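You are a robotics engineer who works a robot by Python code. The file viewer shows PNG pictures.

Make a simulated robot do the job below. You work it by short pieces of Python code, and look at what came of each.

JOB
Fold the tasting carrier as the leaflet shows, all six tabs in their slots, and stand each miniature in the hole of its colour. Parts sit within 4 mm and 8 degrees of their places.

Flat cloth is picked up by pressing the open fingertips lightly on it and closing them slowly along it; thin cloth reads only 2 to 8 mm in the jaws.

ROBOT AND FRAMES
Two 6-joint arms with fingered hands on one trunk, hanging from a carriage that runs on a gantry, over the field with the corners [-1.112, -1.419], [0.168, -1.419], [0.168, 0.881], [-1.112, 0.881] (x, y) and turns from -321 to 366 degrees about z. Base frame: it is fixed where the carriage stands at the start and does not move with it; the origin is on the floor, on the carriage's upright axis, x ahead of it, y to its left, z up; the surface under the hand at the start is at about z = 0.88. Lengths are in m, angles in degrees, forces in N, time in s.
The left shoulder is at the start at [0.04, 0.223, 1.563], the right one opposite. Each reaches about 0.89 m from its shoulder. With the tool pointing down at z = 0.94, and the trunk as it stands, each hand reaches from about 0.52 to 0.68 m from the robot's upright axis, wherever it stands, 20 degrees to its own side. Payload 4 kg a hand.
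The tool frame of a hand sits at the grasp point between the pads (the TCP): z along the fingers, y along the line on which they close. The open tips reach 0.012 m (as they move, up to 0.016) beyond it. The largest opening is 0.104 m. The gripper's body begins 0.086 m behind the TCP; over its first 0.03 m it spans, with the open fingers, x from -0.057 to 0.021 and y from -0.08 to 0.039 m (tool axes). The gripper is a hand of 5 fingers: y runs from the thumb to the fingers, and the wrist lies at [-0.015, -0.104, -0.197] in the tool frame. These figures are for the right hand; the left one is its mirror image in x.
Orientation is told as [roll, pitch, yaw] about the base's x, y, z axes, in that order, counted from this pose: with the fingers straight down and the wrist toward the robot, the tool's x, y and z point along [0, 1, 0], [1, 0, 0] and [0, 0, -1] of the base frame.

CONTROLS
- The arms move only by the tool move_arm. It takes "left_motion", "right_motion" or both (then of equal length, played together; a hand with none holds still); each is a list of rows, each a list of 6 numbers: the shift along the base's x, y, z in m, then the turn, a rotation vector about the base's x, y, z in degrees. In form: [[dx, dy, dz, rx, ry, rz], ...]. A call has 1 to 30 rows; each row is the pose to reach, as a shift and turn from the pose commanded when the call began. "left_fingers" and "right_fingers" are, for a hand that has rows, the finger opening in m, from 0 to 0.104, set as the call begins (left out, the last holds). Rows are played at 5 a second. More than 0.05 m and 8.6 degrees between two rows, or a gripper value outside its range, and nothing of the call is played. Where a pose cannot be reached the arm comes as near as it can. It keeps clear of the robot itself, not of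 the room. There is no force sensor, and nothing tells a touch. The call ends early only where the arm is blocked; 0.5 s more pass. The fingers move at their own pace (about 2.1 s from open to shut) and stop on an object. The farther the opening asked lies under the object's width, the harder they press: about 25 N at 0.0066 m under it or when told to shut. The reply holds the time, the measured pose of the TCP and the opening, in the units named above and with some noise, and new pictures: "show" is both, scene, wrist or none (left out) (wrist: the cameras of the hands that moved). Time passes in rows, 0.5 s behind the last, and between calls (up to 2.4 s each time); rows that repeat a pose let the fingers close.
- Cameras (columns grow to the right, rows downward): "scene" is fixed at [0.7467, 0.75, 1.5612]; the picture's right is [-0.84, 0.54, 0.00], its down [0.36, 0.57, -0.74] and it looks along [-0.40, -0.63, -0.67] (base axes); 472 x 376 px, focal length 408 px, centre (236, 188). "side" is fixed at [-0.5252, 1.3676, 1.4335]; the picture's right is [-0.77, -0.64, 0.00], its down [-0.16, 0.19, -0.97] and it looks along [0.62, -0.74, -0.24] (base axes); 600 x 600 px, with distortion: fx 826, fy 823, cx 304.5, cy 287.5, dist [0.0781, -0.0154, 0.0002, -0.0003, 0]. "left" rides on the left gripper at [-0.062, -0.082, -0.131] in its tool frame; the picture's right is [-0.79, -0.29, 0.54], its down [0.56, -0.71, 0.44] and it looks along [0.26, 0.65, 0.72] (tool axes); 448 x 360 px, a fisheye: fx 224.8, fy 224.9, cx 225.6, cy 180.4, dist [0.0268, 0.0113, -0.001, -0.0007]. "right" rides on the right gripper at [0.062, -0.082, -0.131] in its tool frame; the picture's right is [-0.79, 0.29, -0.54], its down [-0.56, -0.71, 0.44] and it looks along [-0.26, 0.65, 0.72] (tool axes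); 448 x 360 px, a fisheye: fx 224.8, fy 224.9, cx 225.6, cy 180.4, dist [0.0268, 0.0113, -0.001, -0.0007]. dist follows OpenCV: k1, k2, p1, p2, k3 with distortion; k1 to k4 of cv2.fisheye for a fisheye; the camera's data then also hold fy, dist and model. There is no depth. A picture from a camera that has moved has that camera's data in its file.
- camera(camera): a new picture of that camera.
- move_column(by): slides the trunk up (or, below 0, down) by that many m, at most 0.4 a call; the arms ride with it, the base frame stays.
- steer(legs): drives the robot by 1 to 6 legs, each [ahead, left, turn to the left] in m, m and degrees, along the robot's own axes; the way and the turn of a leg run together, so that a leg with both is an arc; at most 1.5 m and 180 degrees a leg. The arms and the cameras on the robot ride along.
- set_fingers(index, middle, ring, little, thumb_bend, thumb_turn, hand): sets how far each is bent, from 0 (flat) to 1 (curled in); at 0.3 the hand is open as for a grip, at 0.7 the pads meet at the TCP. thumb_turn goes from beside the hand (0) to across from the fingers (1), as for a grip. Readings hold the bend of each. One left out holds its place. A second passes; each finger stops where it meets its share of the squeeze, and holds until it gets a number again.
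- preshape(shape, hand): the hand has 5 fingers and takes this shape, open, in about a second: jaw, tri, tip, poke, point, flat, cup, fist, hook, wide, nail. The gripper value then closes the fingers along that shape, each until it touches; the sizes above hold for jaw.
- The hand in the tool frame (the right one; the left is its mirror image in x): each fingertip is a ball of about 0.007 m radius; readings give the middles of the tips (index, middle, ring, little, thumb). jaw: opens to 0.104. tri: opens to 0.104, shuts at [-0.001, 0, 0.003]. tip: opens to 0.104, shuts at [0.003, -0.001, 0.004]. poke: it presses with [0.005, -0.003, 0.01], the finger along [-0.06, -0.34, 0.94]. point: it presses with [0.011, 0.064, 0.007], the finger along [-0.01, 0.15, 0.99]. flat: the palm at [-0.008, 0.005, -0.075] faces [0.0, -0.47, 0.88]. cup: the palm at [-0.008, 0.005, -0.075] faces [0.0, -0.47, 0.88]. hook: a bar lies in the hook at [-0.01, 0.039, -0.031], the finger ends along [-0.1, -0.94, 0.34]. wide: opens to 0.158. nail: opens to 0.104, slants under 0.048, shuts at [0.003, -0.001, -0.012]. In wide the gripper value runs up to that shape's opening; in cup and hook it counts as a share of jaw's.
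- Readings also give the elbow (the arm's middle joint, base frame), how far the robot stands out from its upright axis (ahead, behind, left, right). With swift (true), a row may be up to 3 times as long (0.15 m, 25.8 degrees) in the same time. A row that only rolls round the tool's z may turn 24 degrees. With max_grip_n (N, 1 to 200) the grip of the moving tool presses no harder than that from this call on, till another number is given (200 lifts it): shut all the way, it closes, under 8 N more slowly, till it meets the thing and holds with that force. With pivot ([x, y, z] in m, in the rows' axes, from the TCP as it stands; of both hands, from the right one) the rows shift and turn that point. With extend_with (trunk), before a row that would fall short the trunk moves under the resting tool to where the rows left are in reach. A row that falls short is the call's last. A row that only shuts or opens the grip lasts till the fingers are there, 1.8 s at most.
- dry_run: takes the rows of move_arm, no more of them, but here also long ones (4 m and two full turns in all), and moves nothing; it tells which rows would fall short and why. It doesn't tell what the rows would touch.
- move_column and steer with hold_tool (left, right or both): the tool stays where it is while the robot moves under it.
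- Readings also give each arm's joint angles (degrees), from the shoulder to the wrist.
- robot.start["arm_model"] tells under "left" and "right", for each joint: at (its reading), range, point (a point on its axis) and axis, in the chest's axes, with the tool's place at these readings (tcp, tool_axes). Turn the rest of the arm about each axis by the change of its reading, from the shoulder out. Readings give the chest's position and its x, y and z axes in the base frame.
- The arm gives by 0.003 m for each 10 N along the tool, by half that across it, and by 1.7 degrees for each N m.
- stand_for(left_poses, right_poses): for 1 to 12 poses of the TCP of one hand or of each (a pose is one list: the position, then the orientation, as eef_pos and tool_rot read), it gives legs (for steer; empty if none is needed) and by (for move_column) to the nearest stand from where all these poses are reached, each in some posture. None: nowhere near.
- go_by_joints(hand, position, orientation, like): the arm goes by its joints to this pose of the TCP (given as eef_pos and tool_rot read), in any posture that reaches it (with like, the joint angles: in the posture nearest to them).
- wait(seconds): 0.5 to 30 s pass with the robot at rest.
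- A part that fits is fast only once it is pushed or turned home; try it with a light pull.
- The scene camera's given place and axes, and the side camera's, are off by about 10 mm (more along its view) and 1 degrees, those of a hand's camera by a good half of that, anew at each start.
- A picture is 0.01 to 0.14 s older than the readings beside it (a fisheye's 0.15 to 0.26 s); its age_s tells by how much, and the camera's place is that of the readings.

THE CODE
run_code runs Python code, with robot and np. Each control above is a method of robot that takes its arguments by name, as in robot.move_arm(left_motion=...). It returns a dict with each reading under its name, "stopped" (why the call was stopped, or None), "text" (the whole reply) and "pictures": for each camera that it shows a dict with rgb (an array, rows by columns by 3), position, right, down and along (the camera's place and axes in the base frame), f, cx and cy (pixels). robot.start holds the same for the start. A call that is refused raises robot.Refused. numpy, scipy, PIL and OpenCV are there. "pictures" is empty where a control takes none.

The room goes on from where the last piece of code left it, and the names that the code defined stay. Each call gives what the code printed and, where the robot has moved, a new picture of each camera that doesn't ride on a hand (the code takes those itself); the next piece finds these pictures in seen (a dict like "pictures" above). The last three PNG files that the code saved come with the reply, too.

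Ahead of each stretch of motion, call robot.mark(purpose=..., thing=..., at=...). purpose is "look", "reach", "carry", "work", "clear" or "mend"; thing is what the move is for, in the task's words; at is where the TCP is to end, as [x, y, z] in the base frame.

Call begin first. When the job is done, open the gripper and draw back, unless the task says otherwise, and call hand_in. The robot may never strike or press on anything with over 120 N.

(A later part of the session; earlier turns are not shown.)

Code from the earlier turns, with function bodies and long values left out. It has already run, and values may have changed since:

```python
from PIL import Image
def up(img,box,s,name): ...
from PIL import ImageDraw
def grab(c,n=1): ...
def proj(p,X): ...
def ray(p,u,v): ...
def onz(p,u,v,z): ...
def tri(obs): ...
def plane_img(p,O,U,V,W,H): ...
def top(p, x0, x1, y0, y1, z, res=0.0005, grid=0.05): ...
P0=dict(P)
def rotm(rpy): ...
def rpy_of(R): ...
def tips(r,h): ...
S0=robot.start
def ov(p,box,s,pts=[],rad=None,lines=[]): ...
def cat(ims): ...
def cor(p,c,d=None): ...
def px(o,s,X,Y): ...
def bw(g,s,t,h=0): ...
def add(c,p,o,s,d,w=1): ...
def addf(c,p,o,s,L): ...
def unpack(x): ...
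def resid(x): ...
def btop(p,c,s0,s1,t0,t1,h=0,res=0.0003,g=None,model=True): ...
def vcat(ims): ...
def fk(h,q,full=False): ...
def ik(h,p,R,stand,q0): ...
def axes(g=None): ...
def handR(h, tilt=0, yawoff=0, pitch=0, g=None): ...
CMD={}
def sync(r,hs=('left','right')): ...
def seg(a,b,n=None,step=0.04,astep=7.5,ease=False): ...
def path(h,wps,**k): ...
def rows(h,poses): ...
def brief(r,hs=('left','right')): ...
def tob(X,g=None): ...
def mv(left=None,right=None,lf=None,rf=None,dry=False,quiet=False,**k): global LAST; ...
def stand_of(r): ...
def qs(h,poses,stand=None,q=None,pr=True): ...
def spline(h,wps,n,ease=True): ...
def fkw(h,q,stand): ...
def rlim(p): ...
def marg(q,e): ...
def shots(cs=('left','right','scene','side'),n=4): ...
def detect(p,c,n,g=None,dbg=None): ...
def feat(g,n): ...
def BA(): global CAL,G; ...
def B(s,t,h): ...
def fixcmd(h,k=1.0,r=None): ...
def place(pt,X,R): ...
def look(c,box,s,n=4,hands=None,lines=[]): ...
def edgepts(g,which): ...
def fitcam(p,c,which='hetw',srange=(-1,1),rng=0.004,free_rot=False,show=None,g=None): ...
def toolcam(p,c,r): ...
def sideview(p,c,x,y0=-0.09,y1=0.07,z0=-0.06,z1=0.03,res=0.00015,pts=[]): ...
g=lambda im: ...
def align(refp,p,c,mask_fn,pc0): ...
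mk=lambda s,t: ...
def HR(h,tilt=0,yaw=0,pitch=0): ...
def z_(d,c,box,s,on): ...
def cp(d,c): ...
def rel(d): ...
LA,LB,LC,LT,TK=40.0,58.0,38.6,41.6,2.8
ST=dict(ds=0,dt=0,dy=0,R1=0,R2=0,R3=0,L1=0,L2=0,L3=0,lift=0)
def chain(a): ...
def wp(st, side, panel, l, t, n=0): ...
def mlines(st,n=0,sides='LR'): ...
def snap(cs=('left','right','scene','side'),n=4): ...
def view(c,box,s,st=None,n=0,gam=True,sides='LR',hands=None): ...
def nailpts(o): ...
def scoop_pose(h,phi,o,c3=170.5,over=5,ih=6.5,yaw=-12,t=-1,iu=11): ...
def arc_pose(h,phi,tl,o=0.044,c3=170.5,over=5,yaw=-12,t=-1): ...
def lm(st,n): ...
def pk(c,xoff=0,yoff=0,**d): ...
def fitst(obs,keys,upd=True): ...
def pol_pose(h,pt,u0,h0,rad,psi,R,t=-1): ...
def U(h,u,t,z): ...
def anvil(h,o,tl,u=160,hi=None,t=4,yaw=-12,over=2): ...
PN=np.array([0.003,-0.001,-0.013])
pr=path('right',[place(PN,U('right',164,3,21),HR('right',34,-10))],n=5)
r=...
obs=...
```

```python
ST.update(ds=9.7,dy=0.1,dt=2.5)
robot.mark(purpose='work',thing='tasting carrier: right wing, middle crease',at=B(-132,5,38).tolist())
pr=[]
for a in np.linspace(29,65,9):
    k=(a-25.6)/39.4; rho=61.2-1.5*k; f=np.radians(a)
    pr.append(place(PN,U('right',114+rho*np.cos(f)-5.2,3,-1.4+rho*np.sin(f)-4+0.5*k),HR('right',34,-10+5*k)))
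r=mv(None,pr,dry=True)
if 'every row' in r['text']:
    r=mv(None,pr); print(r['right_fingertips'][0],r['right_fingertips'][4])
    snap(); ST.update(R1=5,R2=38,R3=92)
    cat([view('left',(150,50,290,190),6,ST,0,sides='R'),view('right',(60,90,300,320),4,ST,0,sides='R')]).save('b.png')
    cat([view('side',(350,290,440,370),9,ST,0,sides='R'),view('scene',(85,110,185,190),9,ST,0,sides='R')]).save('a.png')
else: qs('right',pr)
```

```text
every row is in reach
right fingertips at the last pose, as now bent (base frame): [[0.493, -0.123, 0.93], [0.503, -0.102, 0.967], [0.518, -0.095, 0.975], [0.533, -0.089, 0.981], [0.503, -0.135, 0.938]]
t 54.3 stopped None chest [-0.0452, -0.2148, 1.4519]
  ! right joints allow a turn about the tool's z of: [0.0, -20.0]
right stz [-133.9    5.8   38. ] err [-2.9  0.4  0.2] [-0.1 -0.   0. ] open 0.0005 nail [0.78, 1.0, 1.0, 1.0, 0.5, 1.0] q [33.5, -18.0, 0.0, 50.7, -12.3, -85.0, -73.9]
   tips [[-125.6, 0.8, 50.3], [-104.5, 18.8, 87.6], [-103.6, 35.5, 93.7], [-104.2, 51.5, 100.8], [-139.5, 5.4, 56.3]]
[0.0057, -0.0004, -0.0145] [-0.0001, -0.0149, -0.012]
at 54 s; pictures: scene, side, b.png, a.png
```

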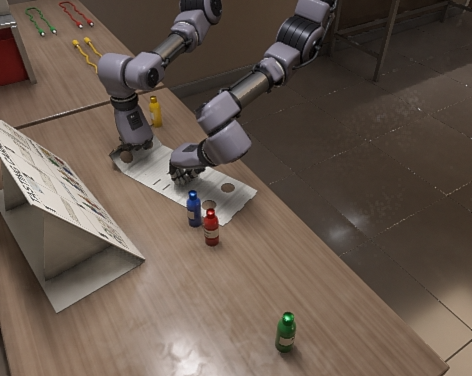

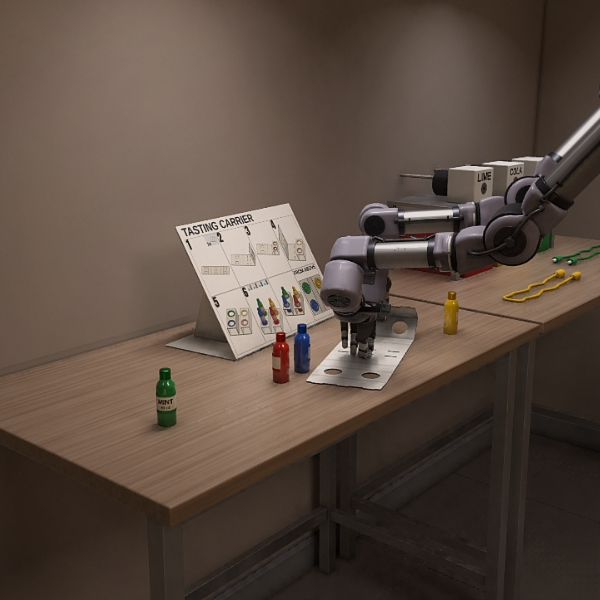

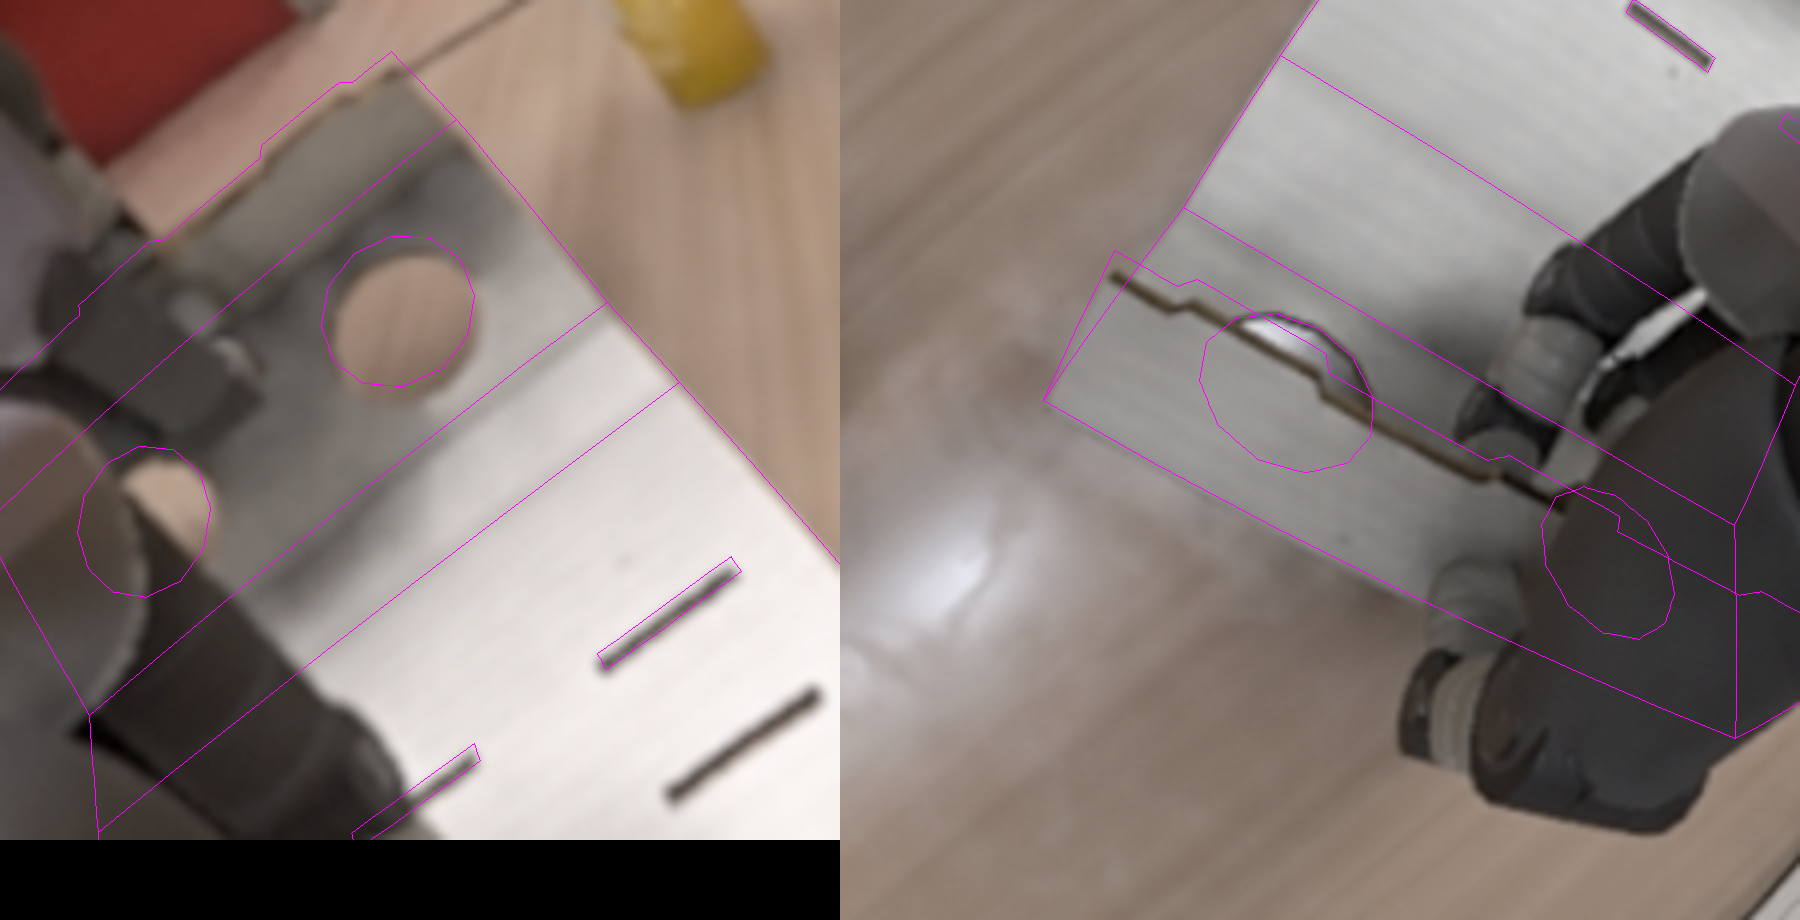

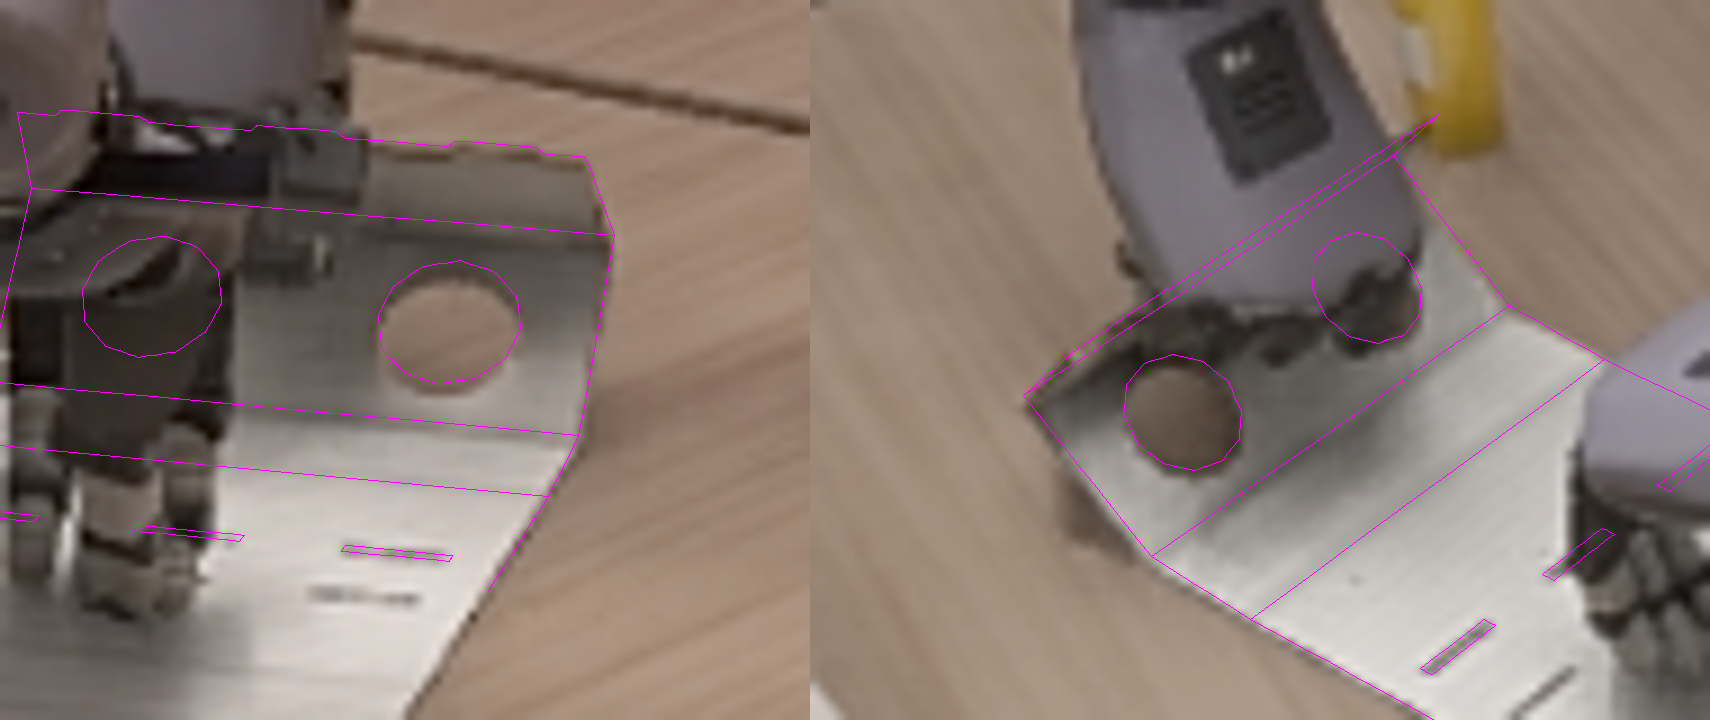

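```python
obs=pk('side',h_R_N_m=(448,335),e_R_N_m=(586,163),c3_R_N=(608,248),c2_R_N=(577,446),s_R_N=(398,553),s_L_N=(366,597))+pk('scene',810,h_R_F_m=(1181,420),c3_R_F_m=(1026,404),s_R_F=(1458,647))
obs+=pk('left',h_R_N_m=(405,330),h_R_F_m=(165,525),e_R_N_m=(396,72),c3_R_N=(468,146),s_R_N=(670,619),s_L_N=(744,744))+pk('right',840,e_R_N_m=(1112,274),t_R_N_m=(1255,338),c3_R_N_o=(1043,408),s_R_M=(1671,36))
fitst(obs,['ds','dt','dy','R1','R2','R3'])
# jaw joints from the start pictures
R_=rotm(S0['right_tool_rot'])
sp=cor(P0['side'],'side'); q=dict(sp); q['position']=R_.T@(sp['position']-np.array(S0['right_eef_pos']))
for k in('right','down','along'): q[k]=R_.T@sp[k]
def sv(q,x,y0=-0.13,y1=0.09,z0=-0.22,z1=0.03,res=0.0003):
    im=Image.fromarray(plane_img(q,[x,y0,z0],[0,res,0],[0,0,res],int((y1-y0)/res),int((z1-z0)/res))); im=g(im); d=ImageDraw.Draw(im)
    for y in np.arange(round(y0*100),y1*100):
        for z in np.arange(round(z0*100),z1*100):
            a,b=(y/100-y0)/res,(z/100-z0)/res; d.ellipse([a-1,b-1,a+1,b+1],fill=(255,0,255))
            if z==round(z0*100)+1: d.text((a,b),'%d'%(y*10),fill=(0,255,255))
            if y==round(y0*100)+1: d.text((a,b),'%d'%(z*10),fill=(0,255,255))
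    return im
cat([sv(q,0.012),sv(q,0.0)]).save('a.png')
```

```text
{'ds': (9.4, 0.7), 'dt': (2.8, 0.4), 'dy': (0.2, 0.2), 'R1': (0.1, 1.0), 'R2': (42.1, 2.0), 'R3': (89.1, 1.7)} rms 0.67 [ 0.3  0.  -1.2 -0.   0.2 -0.1]
R [[74.0, -1.4], [114.0, -1.3], [157.0, 37.6], [131.5, 66.6]]
at 54 s; pictures: a.png
```

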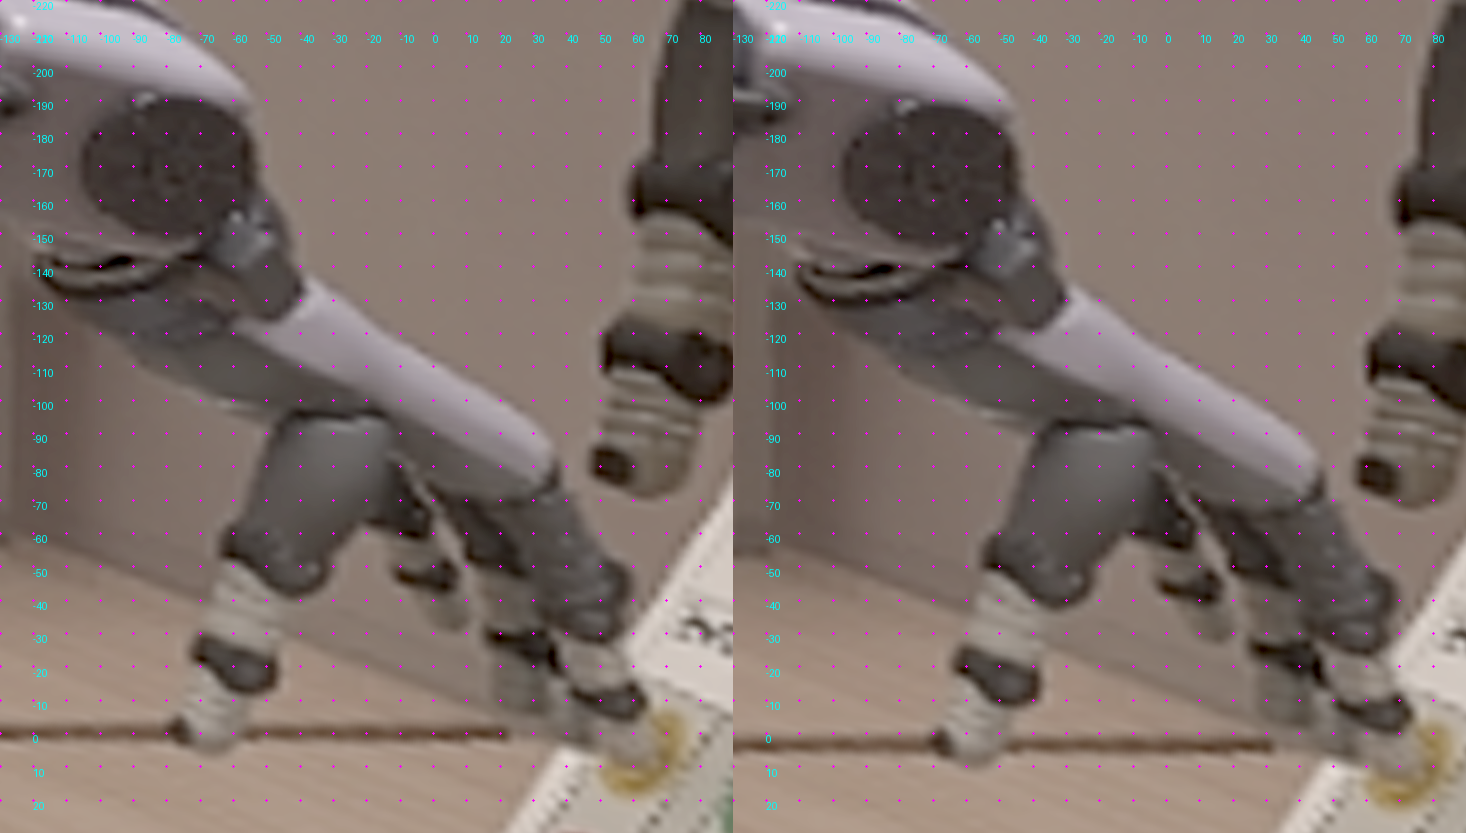

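```python
ST.update(ds=9.6,dt=2.6,dy=0.1)
robot.mark(purpose='reach',thing='tasting carrier: right wing, from outside',at=U('right',215,0,90).tolist())
pr=spline('right',[(U('right',137,5,58),HR('right',25,-5)),(U('right',156,3,90),HR('right',10,-7)),(U('right',215,3,100),HR('right',-10,-8))],9)
pr=[CMD['right']]+pr
r=mv(None,pr,dry=True)
if 'every row' in r['text']:
    r=mv(None,pr,rf=0.052,max_grip_n=200)
    r=robot.preshape(shape='jaw',hand='right'); LAST=r; brief(r,['right'])
    snap(); ST.update(R1=0,R2=36,R3=84)
    cat([view('left',(150,50,290,190),6,ST,0,sides='R'),view('right',(60,60,300,290),4,ST,0,sides='R')]).save('b.png')
    cat([view('side',(350,290,440,370),9,ST,0,sides='R'),view('scene',(85,110,185,190),9,ST,0,sides='R')]).save('a.png')
```

```text
every row is in reach
right fingertips at the last pose, as now bent (base frame): [[0.523, -0.206, 0.996], [0.54, -0.21, 1.039], [0.558, -0.209, 1.045], [0.574, -0.209, 1.05], [0.532, -0.217, 0.99]]
t 58.3 stopped None chest [-0.0451, -0.2142, 1.4525]
  ! right joints allow a turn about the tool's z of: [100.0, -90.0]
right stz [-204.     3.7  100. ] err [1.4 0.7 0. ] [0.2 0.  0.2] open 0.0519 nail [0.57, 0.93, 0.95, 0.96, 0.38, 1.0] q [26.2, 9.8, 0.0, 76.4, 56.1, -94.7, -77.0]
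   tips [[-172.7, -1.2, 115.2], [-217.3, 12.1, 145.7], [-224.2, 26.9, 153.4], [-229.0, 42.2, 159.5], [-238.3, -1.5, 104.8]]
t 59.2 stopped None chest [-0.0451, -0.2142, 1.4525]
right stz [-204.1    4.1  100.3] err [1.3 1.1 0.3] [0.2 0.  0. ] open 0.0951 jaw [0.32, 0.33, 0.36, 0.4, 0.33, 0.98] q [26.2, 9.7, 0.0, 76.4, 56.0, -94.7, -76.9]
   tips [[-145.5, 2.0, 107.3], [-150.0, 21.4, 106.0], [-159.1, 40.9, 107.6], [-168.9, 62.9, 121.9], [-260.8, -3.6, 88.8]]
at 59 s; pictures: scene, side, b.png, a.png
```

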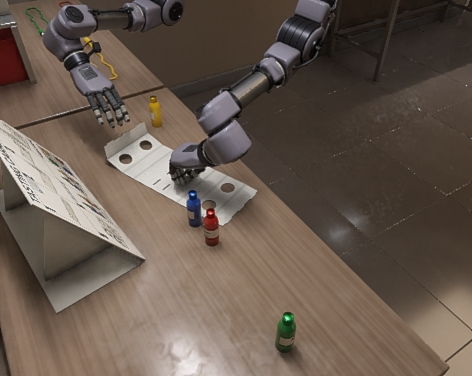

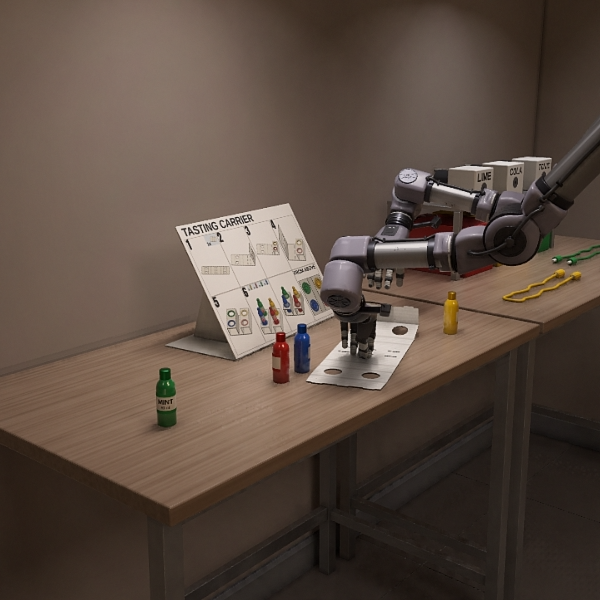

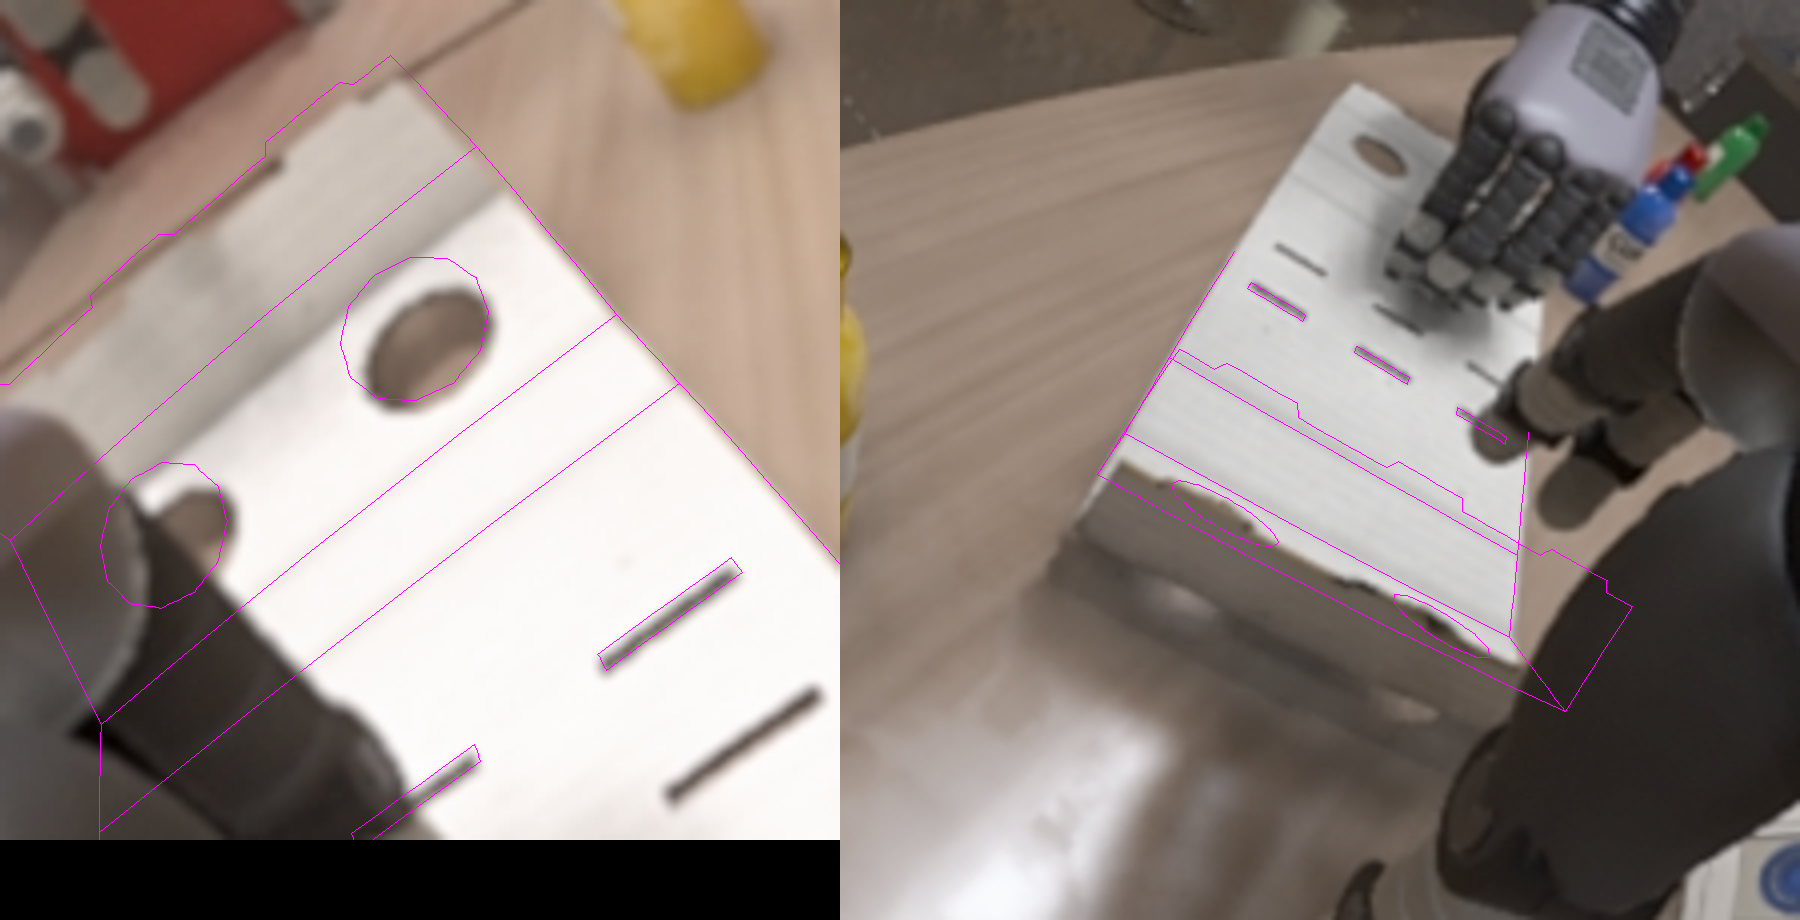

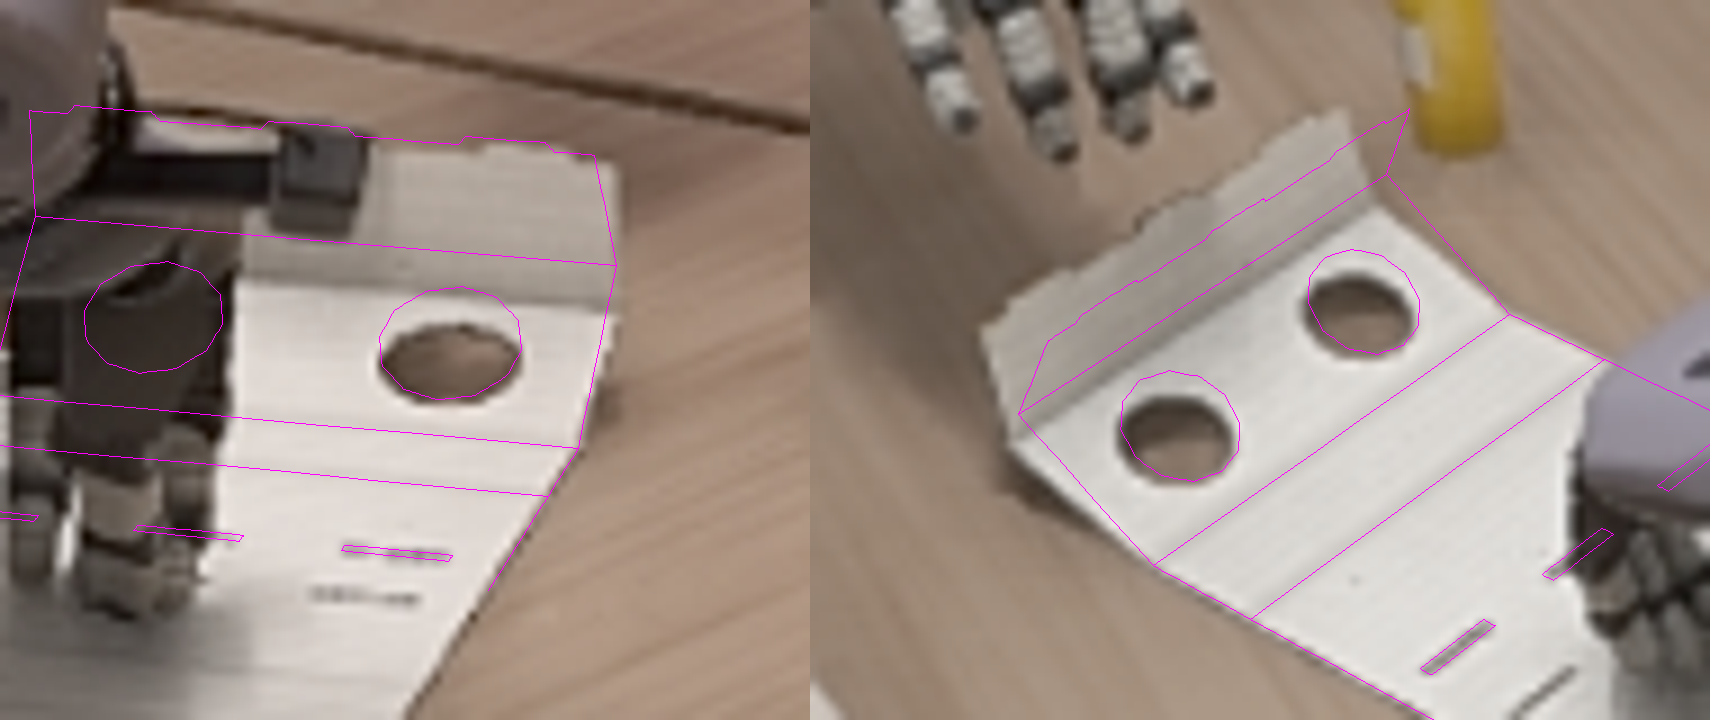

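```python
obs=pk('side',h_R_N=(449,365),e_R_N_m=(618,165),c3_R_N=(617,314),s_R_N=(398,553),s_L_N=(366,597))+pk('scene',810,h_R_F=(1177,440),h_R_N=(1361,315),e_R_F_m=(980,330),e_R_N_m=(1343,108),c3_R_F=(1010,445),c3_R_N=(1381,204),s_R_F=(1458,647))
obs+=pk('left',h_R_N=(429,349),e_R_N_m=(403,75),c3_R_N=(503,188),s_R_N=(670,619),s_L_N=(744,744))+pk('right',840,e_R_N_m=(1121,465),c3_R_N_o=(1073,532),s_R_N=(1277,302),s_R_M=(1382,365),s_L_N=(1301,260))
fitst(obs,['ds','dt','dy','R1','R2','R3'])
```

```text
{'ds': (9.9, 0.7), 'dt': (2.8, 0.4), 'dy': (0.1, 0.2), 'R1': (-1.3, 1.7), 'R2': (21.3, 3.2), 'R3': (62.5, 2.3)} rms 0.47 [ 0.1  0.2 -0.4  0.4  0.2 -0. ]
R [[74.0, -1.4], [114.0, -2.3], [168.5, 17.6], [173.5, 55.8]]
at 59 s; pictures: none, as the robot has not moved
```

```python
ST.update(ds=9.8,dt=2.7,dy=0.1,R1=0,R2=19.5,R3=63)
def jawsk(o):
    k=1-o/0.104; b=4*k*(1-k)
    L=lambda a,c,z=0:np.array(a)*(1-k)+np.array(c)*k+np.array([0,z*b])
    th=[L((-58.8,1.3),(-7.5,3),2),L((-52,-20),(-17,-17),1),L((-40,-50),(-22,-47)),np.array([-22,-88.])]
    fi=[L((58.5,3.3),(7,4),2),L((53,-13),(14,-11),1),L((47,-38),(24,-34)),np.array([25,-78.])]
    return th,[7.4,9,13,18],fi,[7,8.5,10,11]
def t2(v,tl):
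    a=np.radians(tl); y,z=v; return np.array([-y*np.cos(a)+z*np.sin(a),-y*np.sin(a)-z*np.cos(a)])
def caps(tcp,tl,o):
    th,rt,fi,rf=jawsk(o); out=[]
    for J,Rr in((th,rt),(fi,rf)):
        pts=np.concatenate([np.linspace(J[i],J[i+1],8) for i in range(3)]); rr=np.concatenate([np.linspace(Rr[i],Rr[i+1],8) for i in range(3)])
        out.append((np.array([tcp+t2(v,tl) for v in pts]),rr))
    return out
def wingpts(a):
    P_,ph=chain(a); f=np.radians(ph[2]); tip=P_[2]+LT*np.array([np.cos(f),np.sin(f)]); Q=[P_[0],P_[1],P_[2],tip]
    return np.concatenate([np.linspace(Q[i],Q[i+1],50) for i in range(3)]),Q
def clr(cp_,W): return float((np.linalg.norm(cp_[0][:,None]-W[None],axis=2)-cp_[1][:,None]).min()-TK/2)
from scipy.optimize import brentq
def push1(t1,t2_,t3,tl,o,rad):
    W,Q=wingpts([t1,t2_,t3]); tb=t2(jawsk(o)[0][0],tl)
    tc=lambda ps:Q[0]+rad*np.array([np.cos(np.radians(ps)),np.sin(np.radians(ps))])-tb
    ps=t1-40
    while clr(caps(tc(ps),tl,o)[0],W)>0 and ps<t1+40: ps+=0.25
    c=caps(tc(ps),tl,o); return tc(ps),tc(ps)+tb,clr(c[1],W),c[1][0][0],Q[3]
PL=[]
for t1 in [0,6,13,20,28,36,45,55,65,75,85,95,103,109,114]:
    t2_=np.interp(t1,[0,20,114],[22,34,31]); tl=np.interp(t1,[0,30,114],[-22,-26,-46]); rad=np.interp(t1,[0,25,60,114],[101,85,77,69])
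    o=push1(t1,t2_,63,tl,0.066,rad); PL.append((t1,tl,o[0])); print(t1,round(tl),[np.round(v,1).tolist() for v in o])
```

```text
0 -22 [[115.6, -47.8], [151.4, -66.3], -9.8, [76.8, -38.0], [171.4, 61.8]]
6 -23 [[119.1, -36.7], [154.5, -55.7], -9.4, [80.4, -26.3], [159.8, 74.6]]
13 -24 [[125.1, 52.1], [160.2, 32.6], 27.3, [86.6, 63.2], [144.2, 87.0]]
20 -25 [[114.8, 64.2], [149.6, 44.0], 23.5, [76.5, 75.8], [126.8, 96.3]]
28 -26 [[105.5, 71.9], [140.0, 51.1], 20.6, [67.4, 84.2], [113.1, 102.7]]
36 -27 [[95.6, 81.5], [129.5, 59.7], 18.7, [57.9, 94.9], [98.6, 107.1]]
45 -30 [[86.0, 88.3], [119.0, 65.3], 14.2, [48.8, 103.2], [81.7, 109.7]]
55 -32 [[75.0, 93.8], [107.0, 69.4], 10.5, [38.5, 110.2], [62.7, 109.6]]
65 -34 [[63.8, 97.7], [94.7, 72.0], 9.9, [27.9, 115.6], [44.0, 106.2]]
75 -37 [[52.6, 99.9], [82.5, 72.9], 13.0, [17.6, 119.3], [26.2, 99.7]]
85 -39 [[41.5, 100.0], [70.2, 71.8], 22.3, [7.2, 120.8], [9.6, 90.2]]
95 -41 [[31.3, 98.1], [58.8, 68.8], 32.8, [-2.1, 120.4], [-5.1, 78.1]]
103 -43 [[23.6, 95.3], [50.1, 65.1], 39.4, [-8.9, 118.7], [-15.3, 66.6]]
109 -45 [[18.5, 92.6], [44.3, 61.7], 43.0, [-13.5, 116.7], [-21.8, 57.2]]
114 -46 [[14.4, 89.8], [39.5, 58.4], 45.2, [-17.1, 114.6], [-26.5, 48.9]]
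at 59 s; pictures: none, as the robot has not moved
```

```python
def push1(t1,t2_,t3,tl,o,rad):
    W,Q=wingpts([t1,t2_,t3]); tb=t2(jawsk(o)[0][0],tl)
    tc=lambda ps:Q[0]+rad*np.array([np.cos(np.radians(ps)),np.sin(np.radians(ps))])-tb
    ps=max(t1-5,3.5)
    while clr(caps(tc(ps),tl,o)[0],W)>0 and ps<t1+40: ps+=0.25
    c=caps(tc(ps),tl,o); return tc(ps),tc(ps)+tb,clr(c[1],W),c[1][0][0],Q[3]
O1=0.070; PL=[]
for t1,t2_,rad in [(0,21,105),(4,27,99),(10,32,93),(18,34,88),(27,34,84),(36,34,81),(45,34,79),(55,33,77),(65,33,76),(75,33,74),(85,32,73),(95,32,71),(103,31,70),(109,31,69),(114,31,69)]:
    tl=np.interp(t1,[0,30,114],[-21,-26,-46]); o=push1(t1,t2_,63,tl,O1,rad); PL.append((t1,tl,o[0])); print(t1,round(tl),[np.round(v,1).tolist() for v in o])
def P2(h,tcp,tl,yaw=-10,t=0): return (U(h,tcp[0],t+ST['dt'],tcp[1]),HR(h,tl,yaw))
p0=PL[0][2]
app=[P2('right',p0+np.array([36,62]),-19,t=6),P2('right',p0+np.array([14,22]),-21,t=6),P2('right',p0+np.array([3,0]),-21,t=6)]
for q,tl in((p0+[36,62],-19),(p0+[14,22],-21),(p0+[3,0],-21)): print([round(clr(c,wingpts([0,19.5,63])[0]),1) for c in caps(q,tl,O1)])
pr=spline('right',app,7)+[P2('right',q,tl,t=6) for _,tl,q in PL[1:]]
ixl=np.array(LAST['left_fingertips'][0]); Xl=CMD['left'][0]+CMD['left'][1]@ixl
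pl=path('left',[place(ixl,Xl+np.array([0,0,0.0005]),handR('left',-27))],n=7)
r=mv(pl,pr,dry=True)
```

```text
0 -21 [[139.0, 38.0], [176.9, 19.5], 41.0, [98.2, 48.0], [172.5, 60.8]]
4 -22 [[132.4, 41.0], [170.2, 22.1], 38.1, [91.8, 51.5], [160.7, 72.8]]
10 -23 [[124.3, 49.2], [161.7, 29.6], 29.9, [83.8, 60.4], [145.7, 84.5]]
18 -24 [[115.0, 60.0], [151.9, 39.6], 25.2, [74.7, 72.1], [130.2, 94.4]]
27 -26 [[104.7, 70.5], [141.1, 49.2], 22.6, [64.8, 83.7], [114.5, 102.0]]
36 -27 [[93.3, 80.7], [129.0, 58.1], 20.8, [53.9, 95.1], [97.8, 107.0]]
45 -30 [[83.4, 88.0], [118.2, 64.1], 16.7, [44.6, 103.9], [80.6, 109.4]]
55 -32 [[73.1, 93.6], [106.8, 68.2], 13.3, [34.9, 111.1], [62.6, 109.5]]
65 -34 [[61.6, 98.5], [94.3, 71.8], 13.6, [24.3, 117.7], [43.5, 105.8]]
75 -37 [[50.5, 100.2], [82.1, 72.2], 16.3, [14.0, 120.9], [25.3, 98.9]]
85 -39 [[39.8, 100.8], [70.2, 71.5], 24.9, [4.2, 123.0], [9.6, 90.1]]
95 -41 [[29.8, 98.5], [58.9, 68.0], 35.5, [-4.9, 122.2], [-5.4, 77.5]]
103 -43 [[22.9, 96.2], [50.9, 64.7], 41.9, [-11.1, 121.0], [-15.1, 67.1]]
109 -45 [[17.6, 93.3], [44.8, 61.1], 45.8, [-15.7, 118.9], [-21.7, 57.4]]
114 -46 [[12.9, 91.1], [39.5, 58.4], 49.0, [-19.8, 117.4], [-26.5, 48.9]]
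[37.2, 55.3]
[10.2, 50.5]
[2.1, 41.0]
every row is in reach
left fingertips at the last pose, as now bent (base frame): [[0.418, 0.035, 0.884], [0.433, 0.041, 0.885], [0.447, 0.048, 0.887], [0.462, 0.059, 0.899], [0.424, 0.041, 0.885]]
right fingertips at the last pose, as now bent (base frame): [[0.437, 0.028, 1.012], [0.457, 0.032, 1.011], [0.478, 0.033, 1.01], [0.504, 0.023, 1.019], [0.465, -0.05, 0.928]]
at 59 s; pictures: scene, side
```

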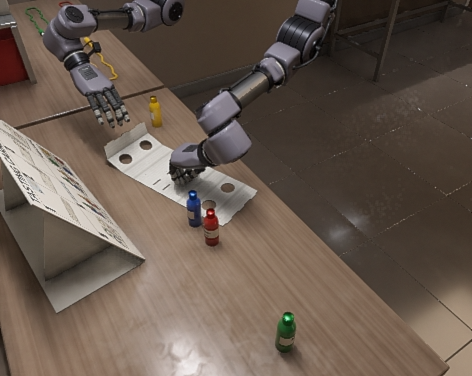

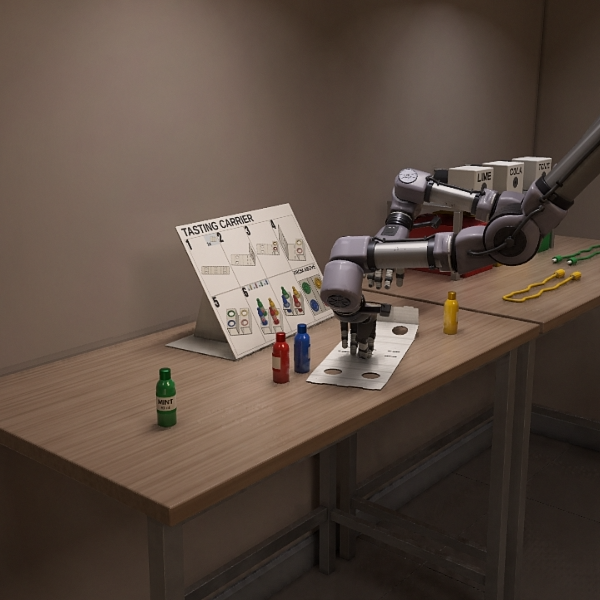

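```python
o=push1(0,21,63,-21,O1,101); print(o); PL[0]=(0,-21,o[0]); p0=o[0]
app=[P2('right',p0+np.array([40,70]),-19,t=6),P2('right',p0+np.array([17,24]),-21,t=6),P2('right',p0+np.array([3,1]),-21,t=6)]
pr=spline('right',app,7)+[P2('right',q,tl,t=6) for _,tl,q in PL[1:8]]
for p,R_ in pr[:7]:
    b=tob(p)*1000; q=np.array([ST['ds']-b[0],b[2]]); print(np.round(q,1),[round(clr(c,wingpts([0,19.5,63])[0]),1) for c in caps(q,-20,O1)])
r=mv(pl,pr,dry=True)
if 'every row' in r['text']:
    robot.mark(purpose='work',thing='tasting carrier: right wing, inner crease',at=P2('right',PL[-1][2],-46)[0].tolist())
    r=mv(pl,pr,rf=O1)
    snap(); ST.update(R1=55,R2=33,R3=63)
    cat([view('left',(150,40,330,220),5,ST,0,sides='R'),view('right',(60,90,300,320),4,ST,0,sides='R')]).save('b.png')
    cat([view('side',(330,270,440,380),7,ST,0,sides='R'),view('scene',(95,100,205,210),7,ST,0,sides='R')]).save('a.png')
```

```text
(array([136.87020956,  23.20363674]), array([174.81161464,   4.76590249]), 26.19661188964387, array([96.07853718, 33.19659133]), array([172.49604881,  60.75745192]))
[203.2 100.9] [62.7, 44.0]
[189.   99.8] [49.0, 47.9]
[175.6  91.8] [33.6, 49.2]
[165.4  74.2] [20.9, 46.8]
[156.7  53.3] [15.0, 44.5]
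[147.8  36.2] [7.9, 38.2]
[139.9  24.2] [0.2, 26.5]
every row is in reach
left fingertips at the last pose, as now bent (base frame): [[0.418, 0.035, 0.884], [0.433, 0.041, 0.885], [0.447, 0.048, 0.887], [0.462, 0.059, 0.899], [0.424, 0.041, 0.885]]
right fingertips at the last pose, as now bent (base frame): [[0.458, -0.02, 1.003], [0.478, -0.016, 1.002], [0.5, -0.015, 1.002], [0.525, -0.023, 1.015], [0.49, -0.115, 0.942]]
t 62.6 stopped None chest [-0.0451, -0.214, 1.4525]
  ! left joints allow a turn about the tool's z of: [0.0, -70.0]
  ! right joints allow a turn about the tool's z of: [60.0, -70.0]
left stz [62.4 -0.3  9.8] err [3.6 3.7 4.5] [-0.  -0.5  0.1] open 0.0 jaw [0.7, 0.71, 0.71, 0.71, 0.75, 1.0] q [43.7, -0.2, 0.0, 22.4, 66.2, -79.4, -112.0]
   tips [[56.3, -6.7, 8.1], [58.2, 9.1, 9.3], [59.5, 25.3, 12.2], [63.2, 43.8, 23.1], [62.3, 1.6, 10.3]]
right stz [-61.4   8.9  93.9] err [1.9 0.2 0.4] [-0.1 -0.1  0.1] open 0.072 jaw [0.43, 0.43, 0.43, 0.43, 0.41, 0.99] q [24.2, 0.9, 0.0, 70.3, 68.7, -82.7, -82.4]
   tips [[-22.7, 6.2, 113.1], [-26.2, 25.3, 113.6], [-32.0, 44.9, 115.8], [-42.4, 65.3, 127.1], [-96.2, 2.7, 68.7]]
at 63 s; pictures: scene, side, b.png, a.png
```

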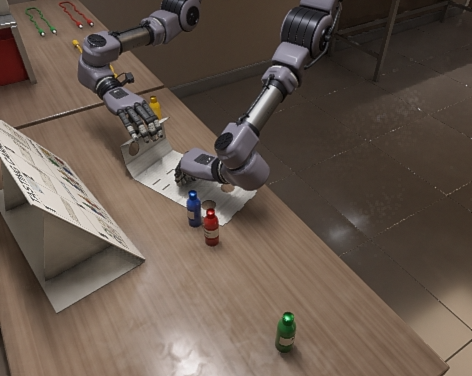

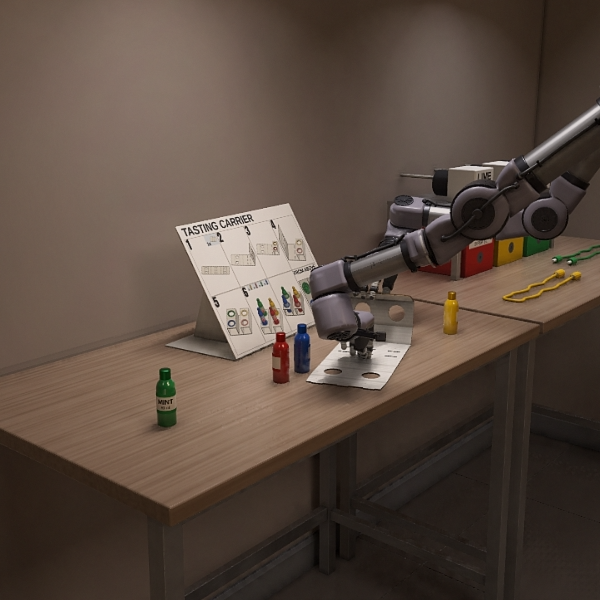

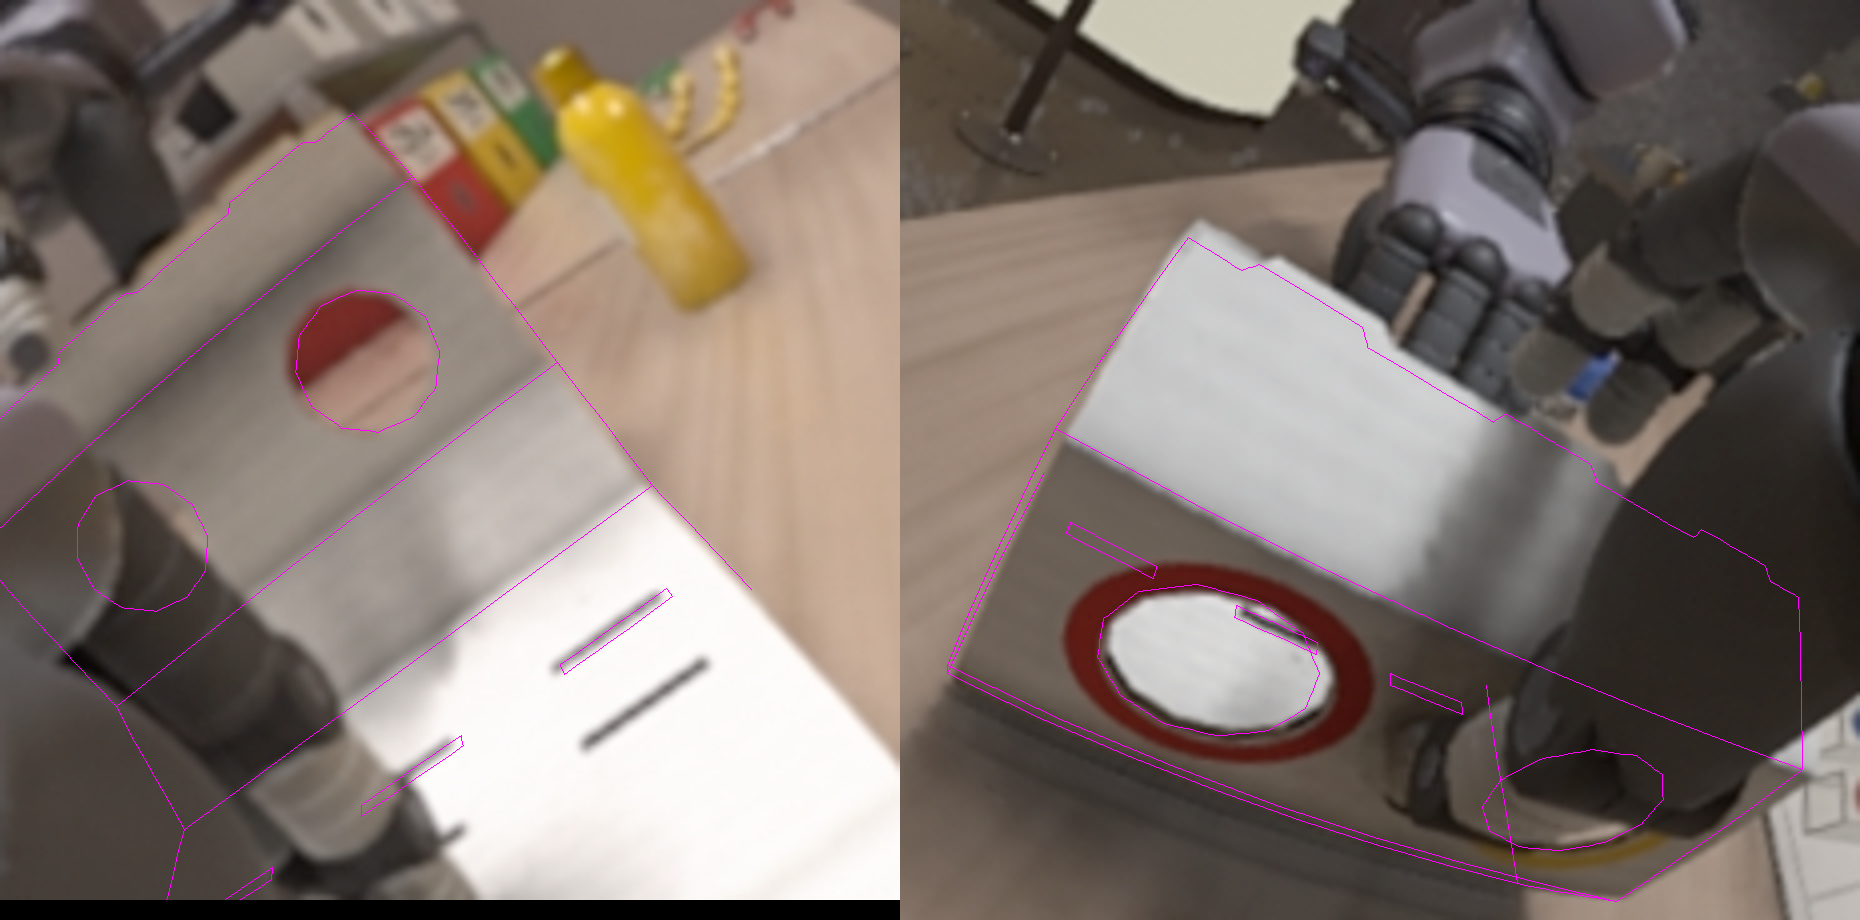

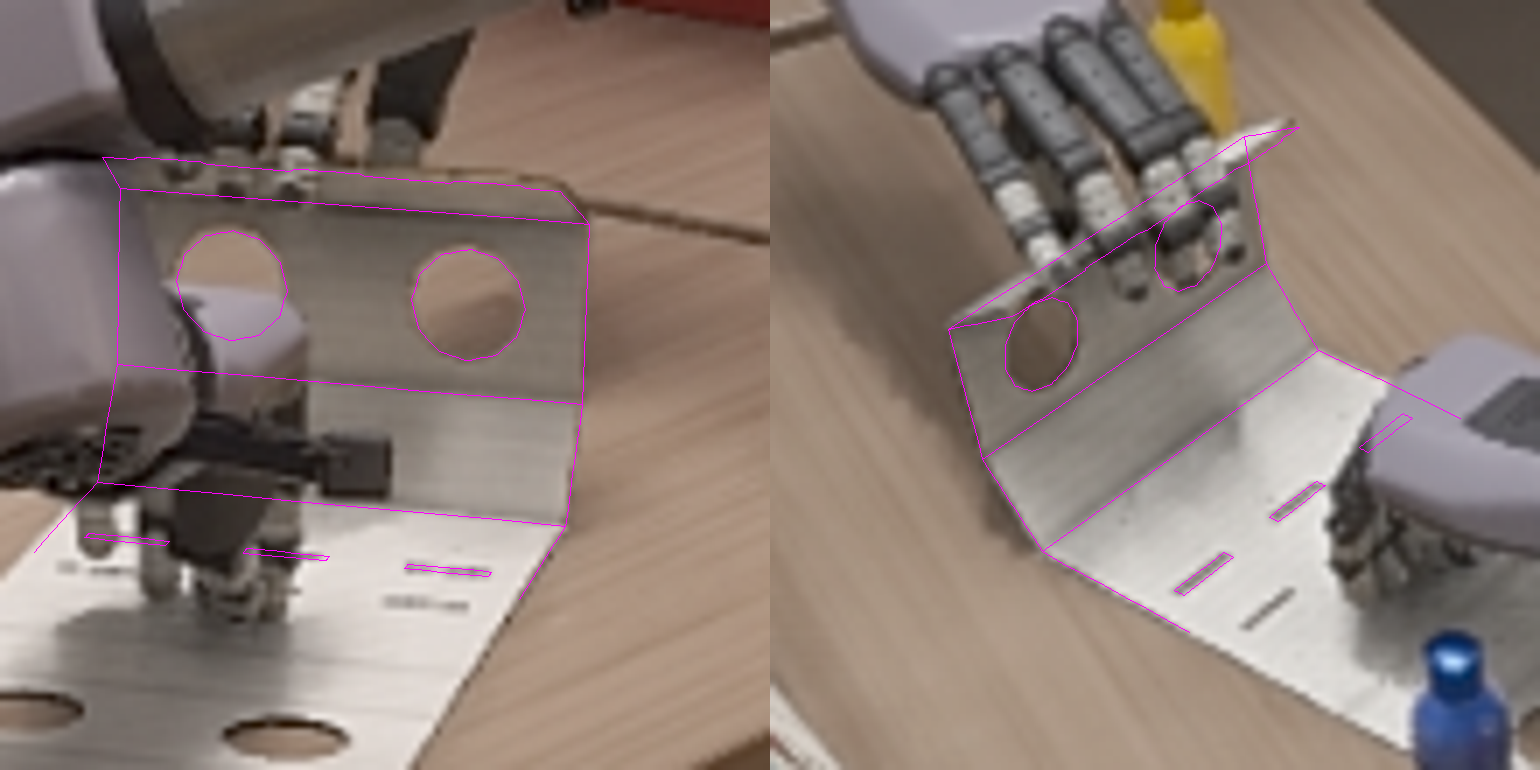

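```python
fixcmd('right',0.5)
pr=[P2('right',q,tl,t=6) for _,tl,q in PL[8:]]
r=mv(None,pr)
snap(); ST.update(R1=114,R2=31,R3=63)
cat([view('left',(130,40,350,260),4,ST,0,sides='R'),view('right',(60,70,300,300),4,ST,0,sides='R')]).save('b.png')
cat([view('side',(330,270,440,380),7,ST,0,sides='R'),view('scene',(105,100,215,210),7,ST,0,sides='R')]).save('a.png')
```

```text
t 64.7 stopped None chest [-0.0449, -0.2141, 1.4526]
  ! right joints allow a turn about the tool's z of: [60.0, -30.0]
right stz [-3.8  9.5 92. ] err [-0.7  0.8  0.9] [-0.2 -0.   0.1] open 0.0709 jaw [0.43, 0.43, 0.43, 0.43, 0.42, 0.99] q [26.9, -1.4, 0.0, 57.2, 82.5, -78.8, -94.6]
   tips [[29.1, 5.8, 119.8], [25.5, 25.0, 120.2], [19.4, 44.5, 121.7], [6.5, 64.5, 131.0], [-32.0, 3.8, 59.4]]
at 65 s; pictures: scene, side, b.png, a.png
```

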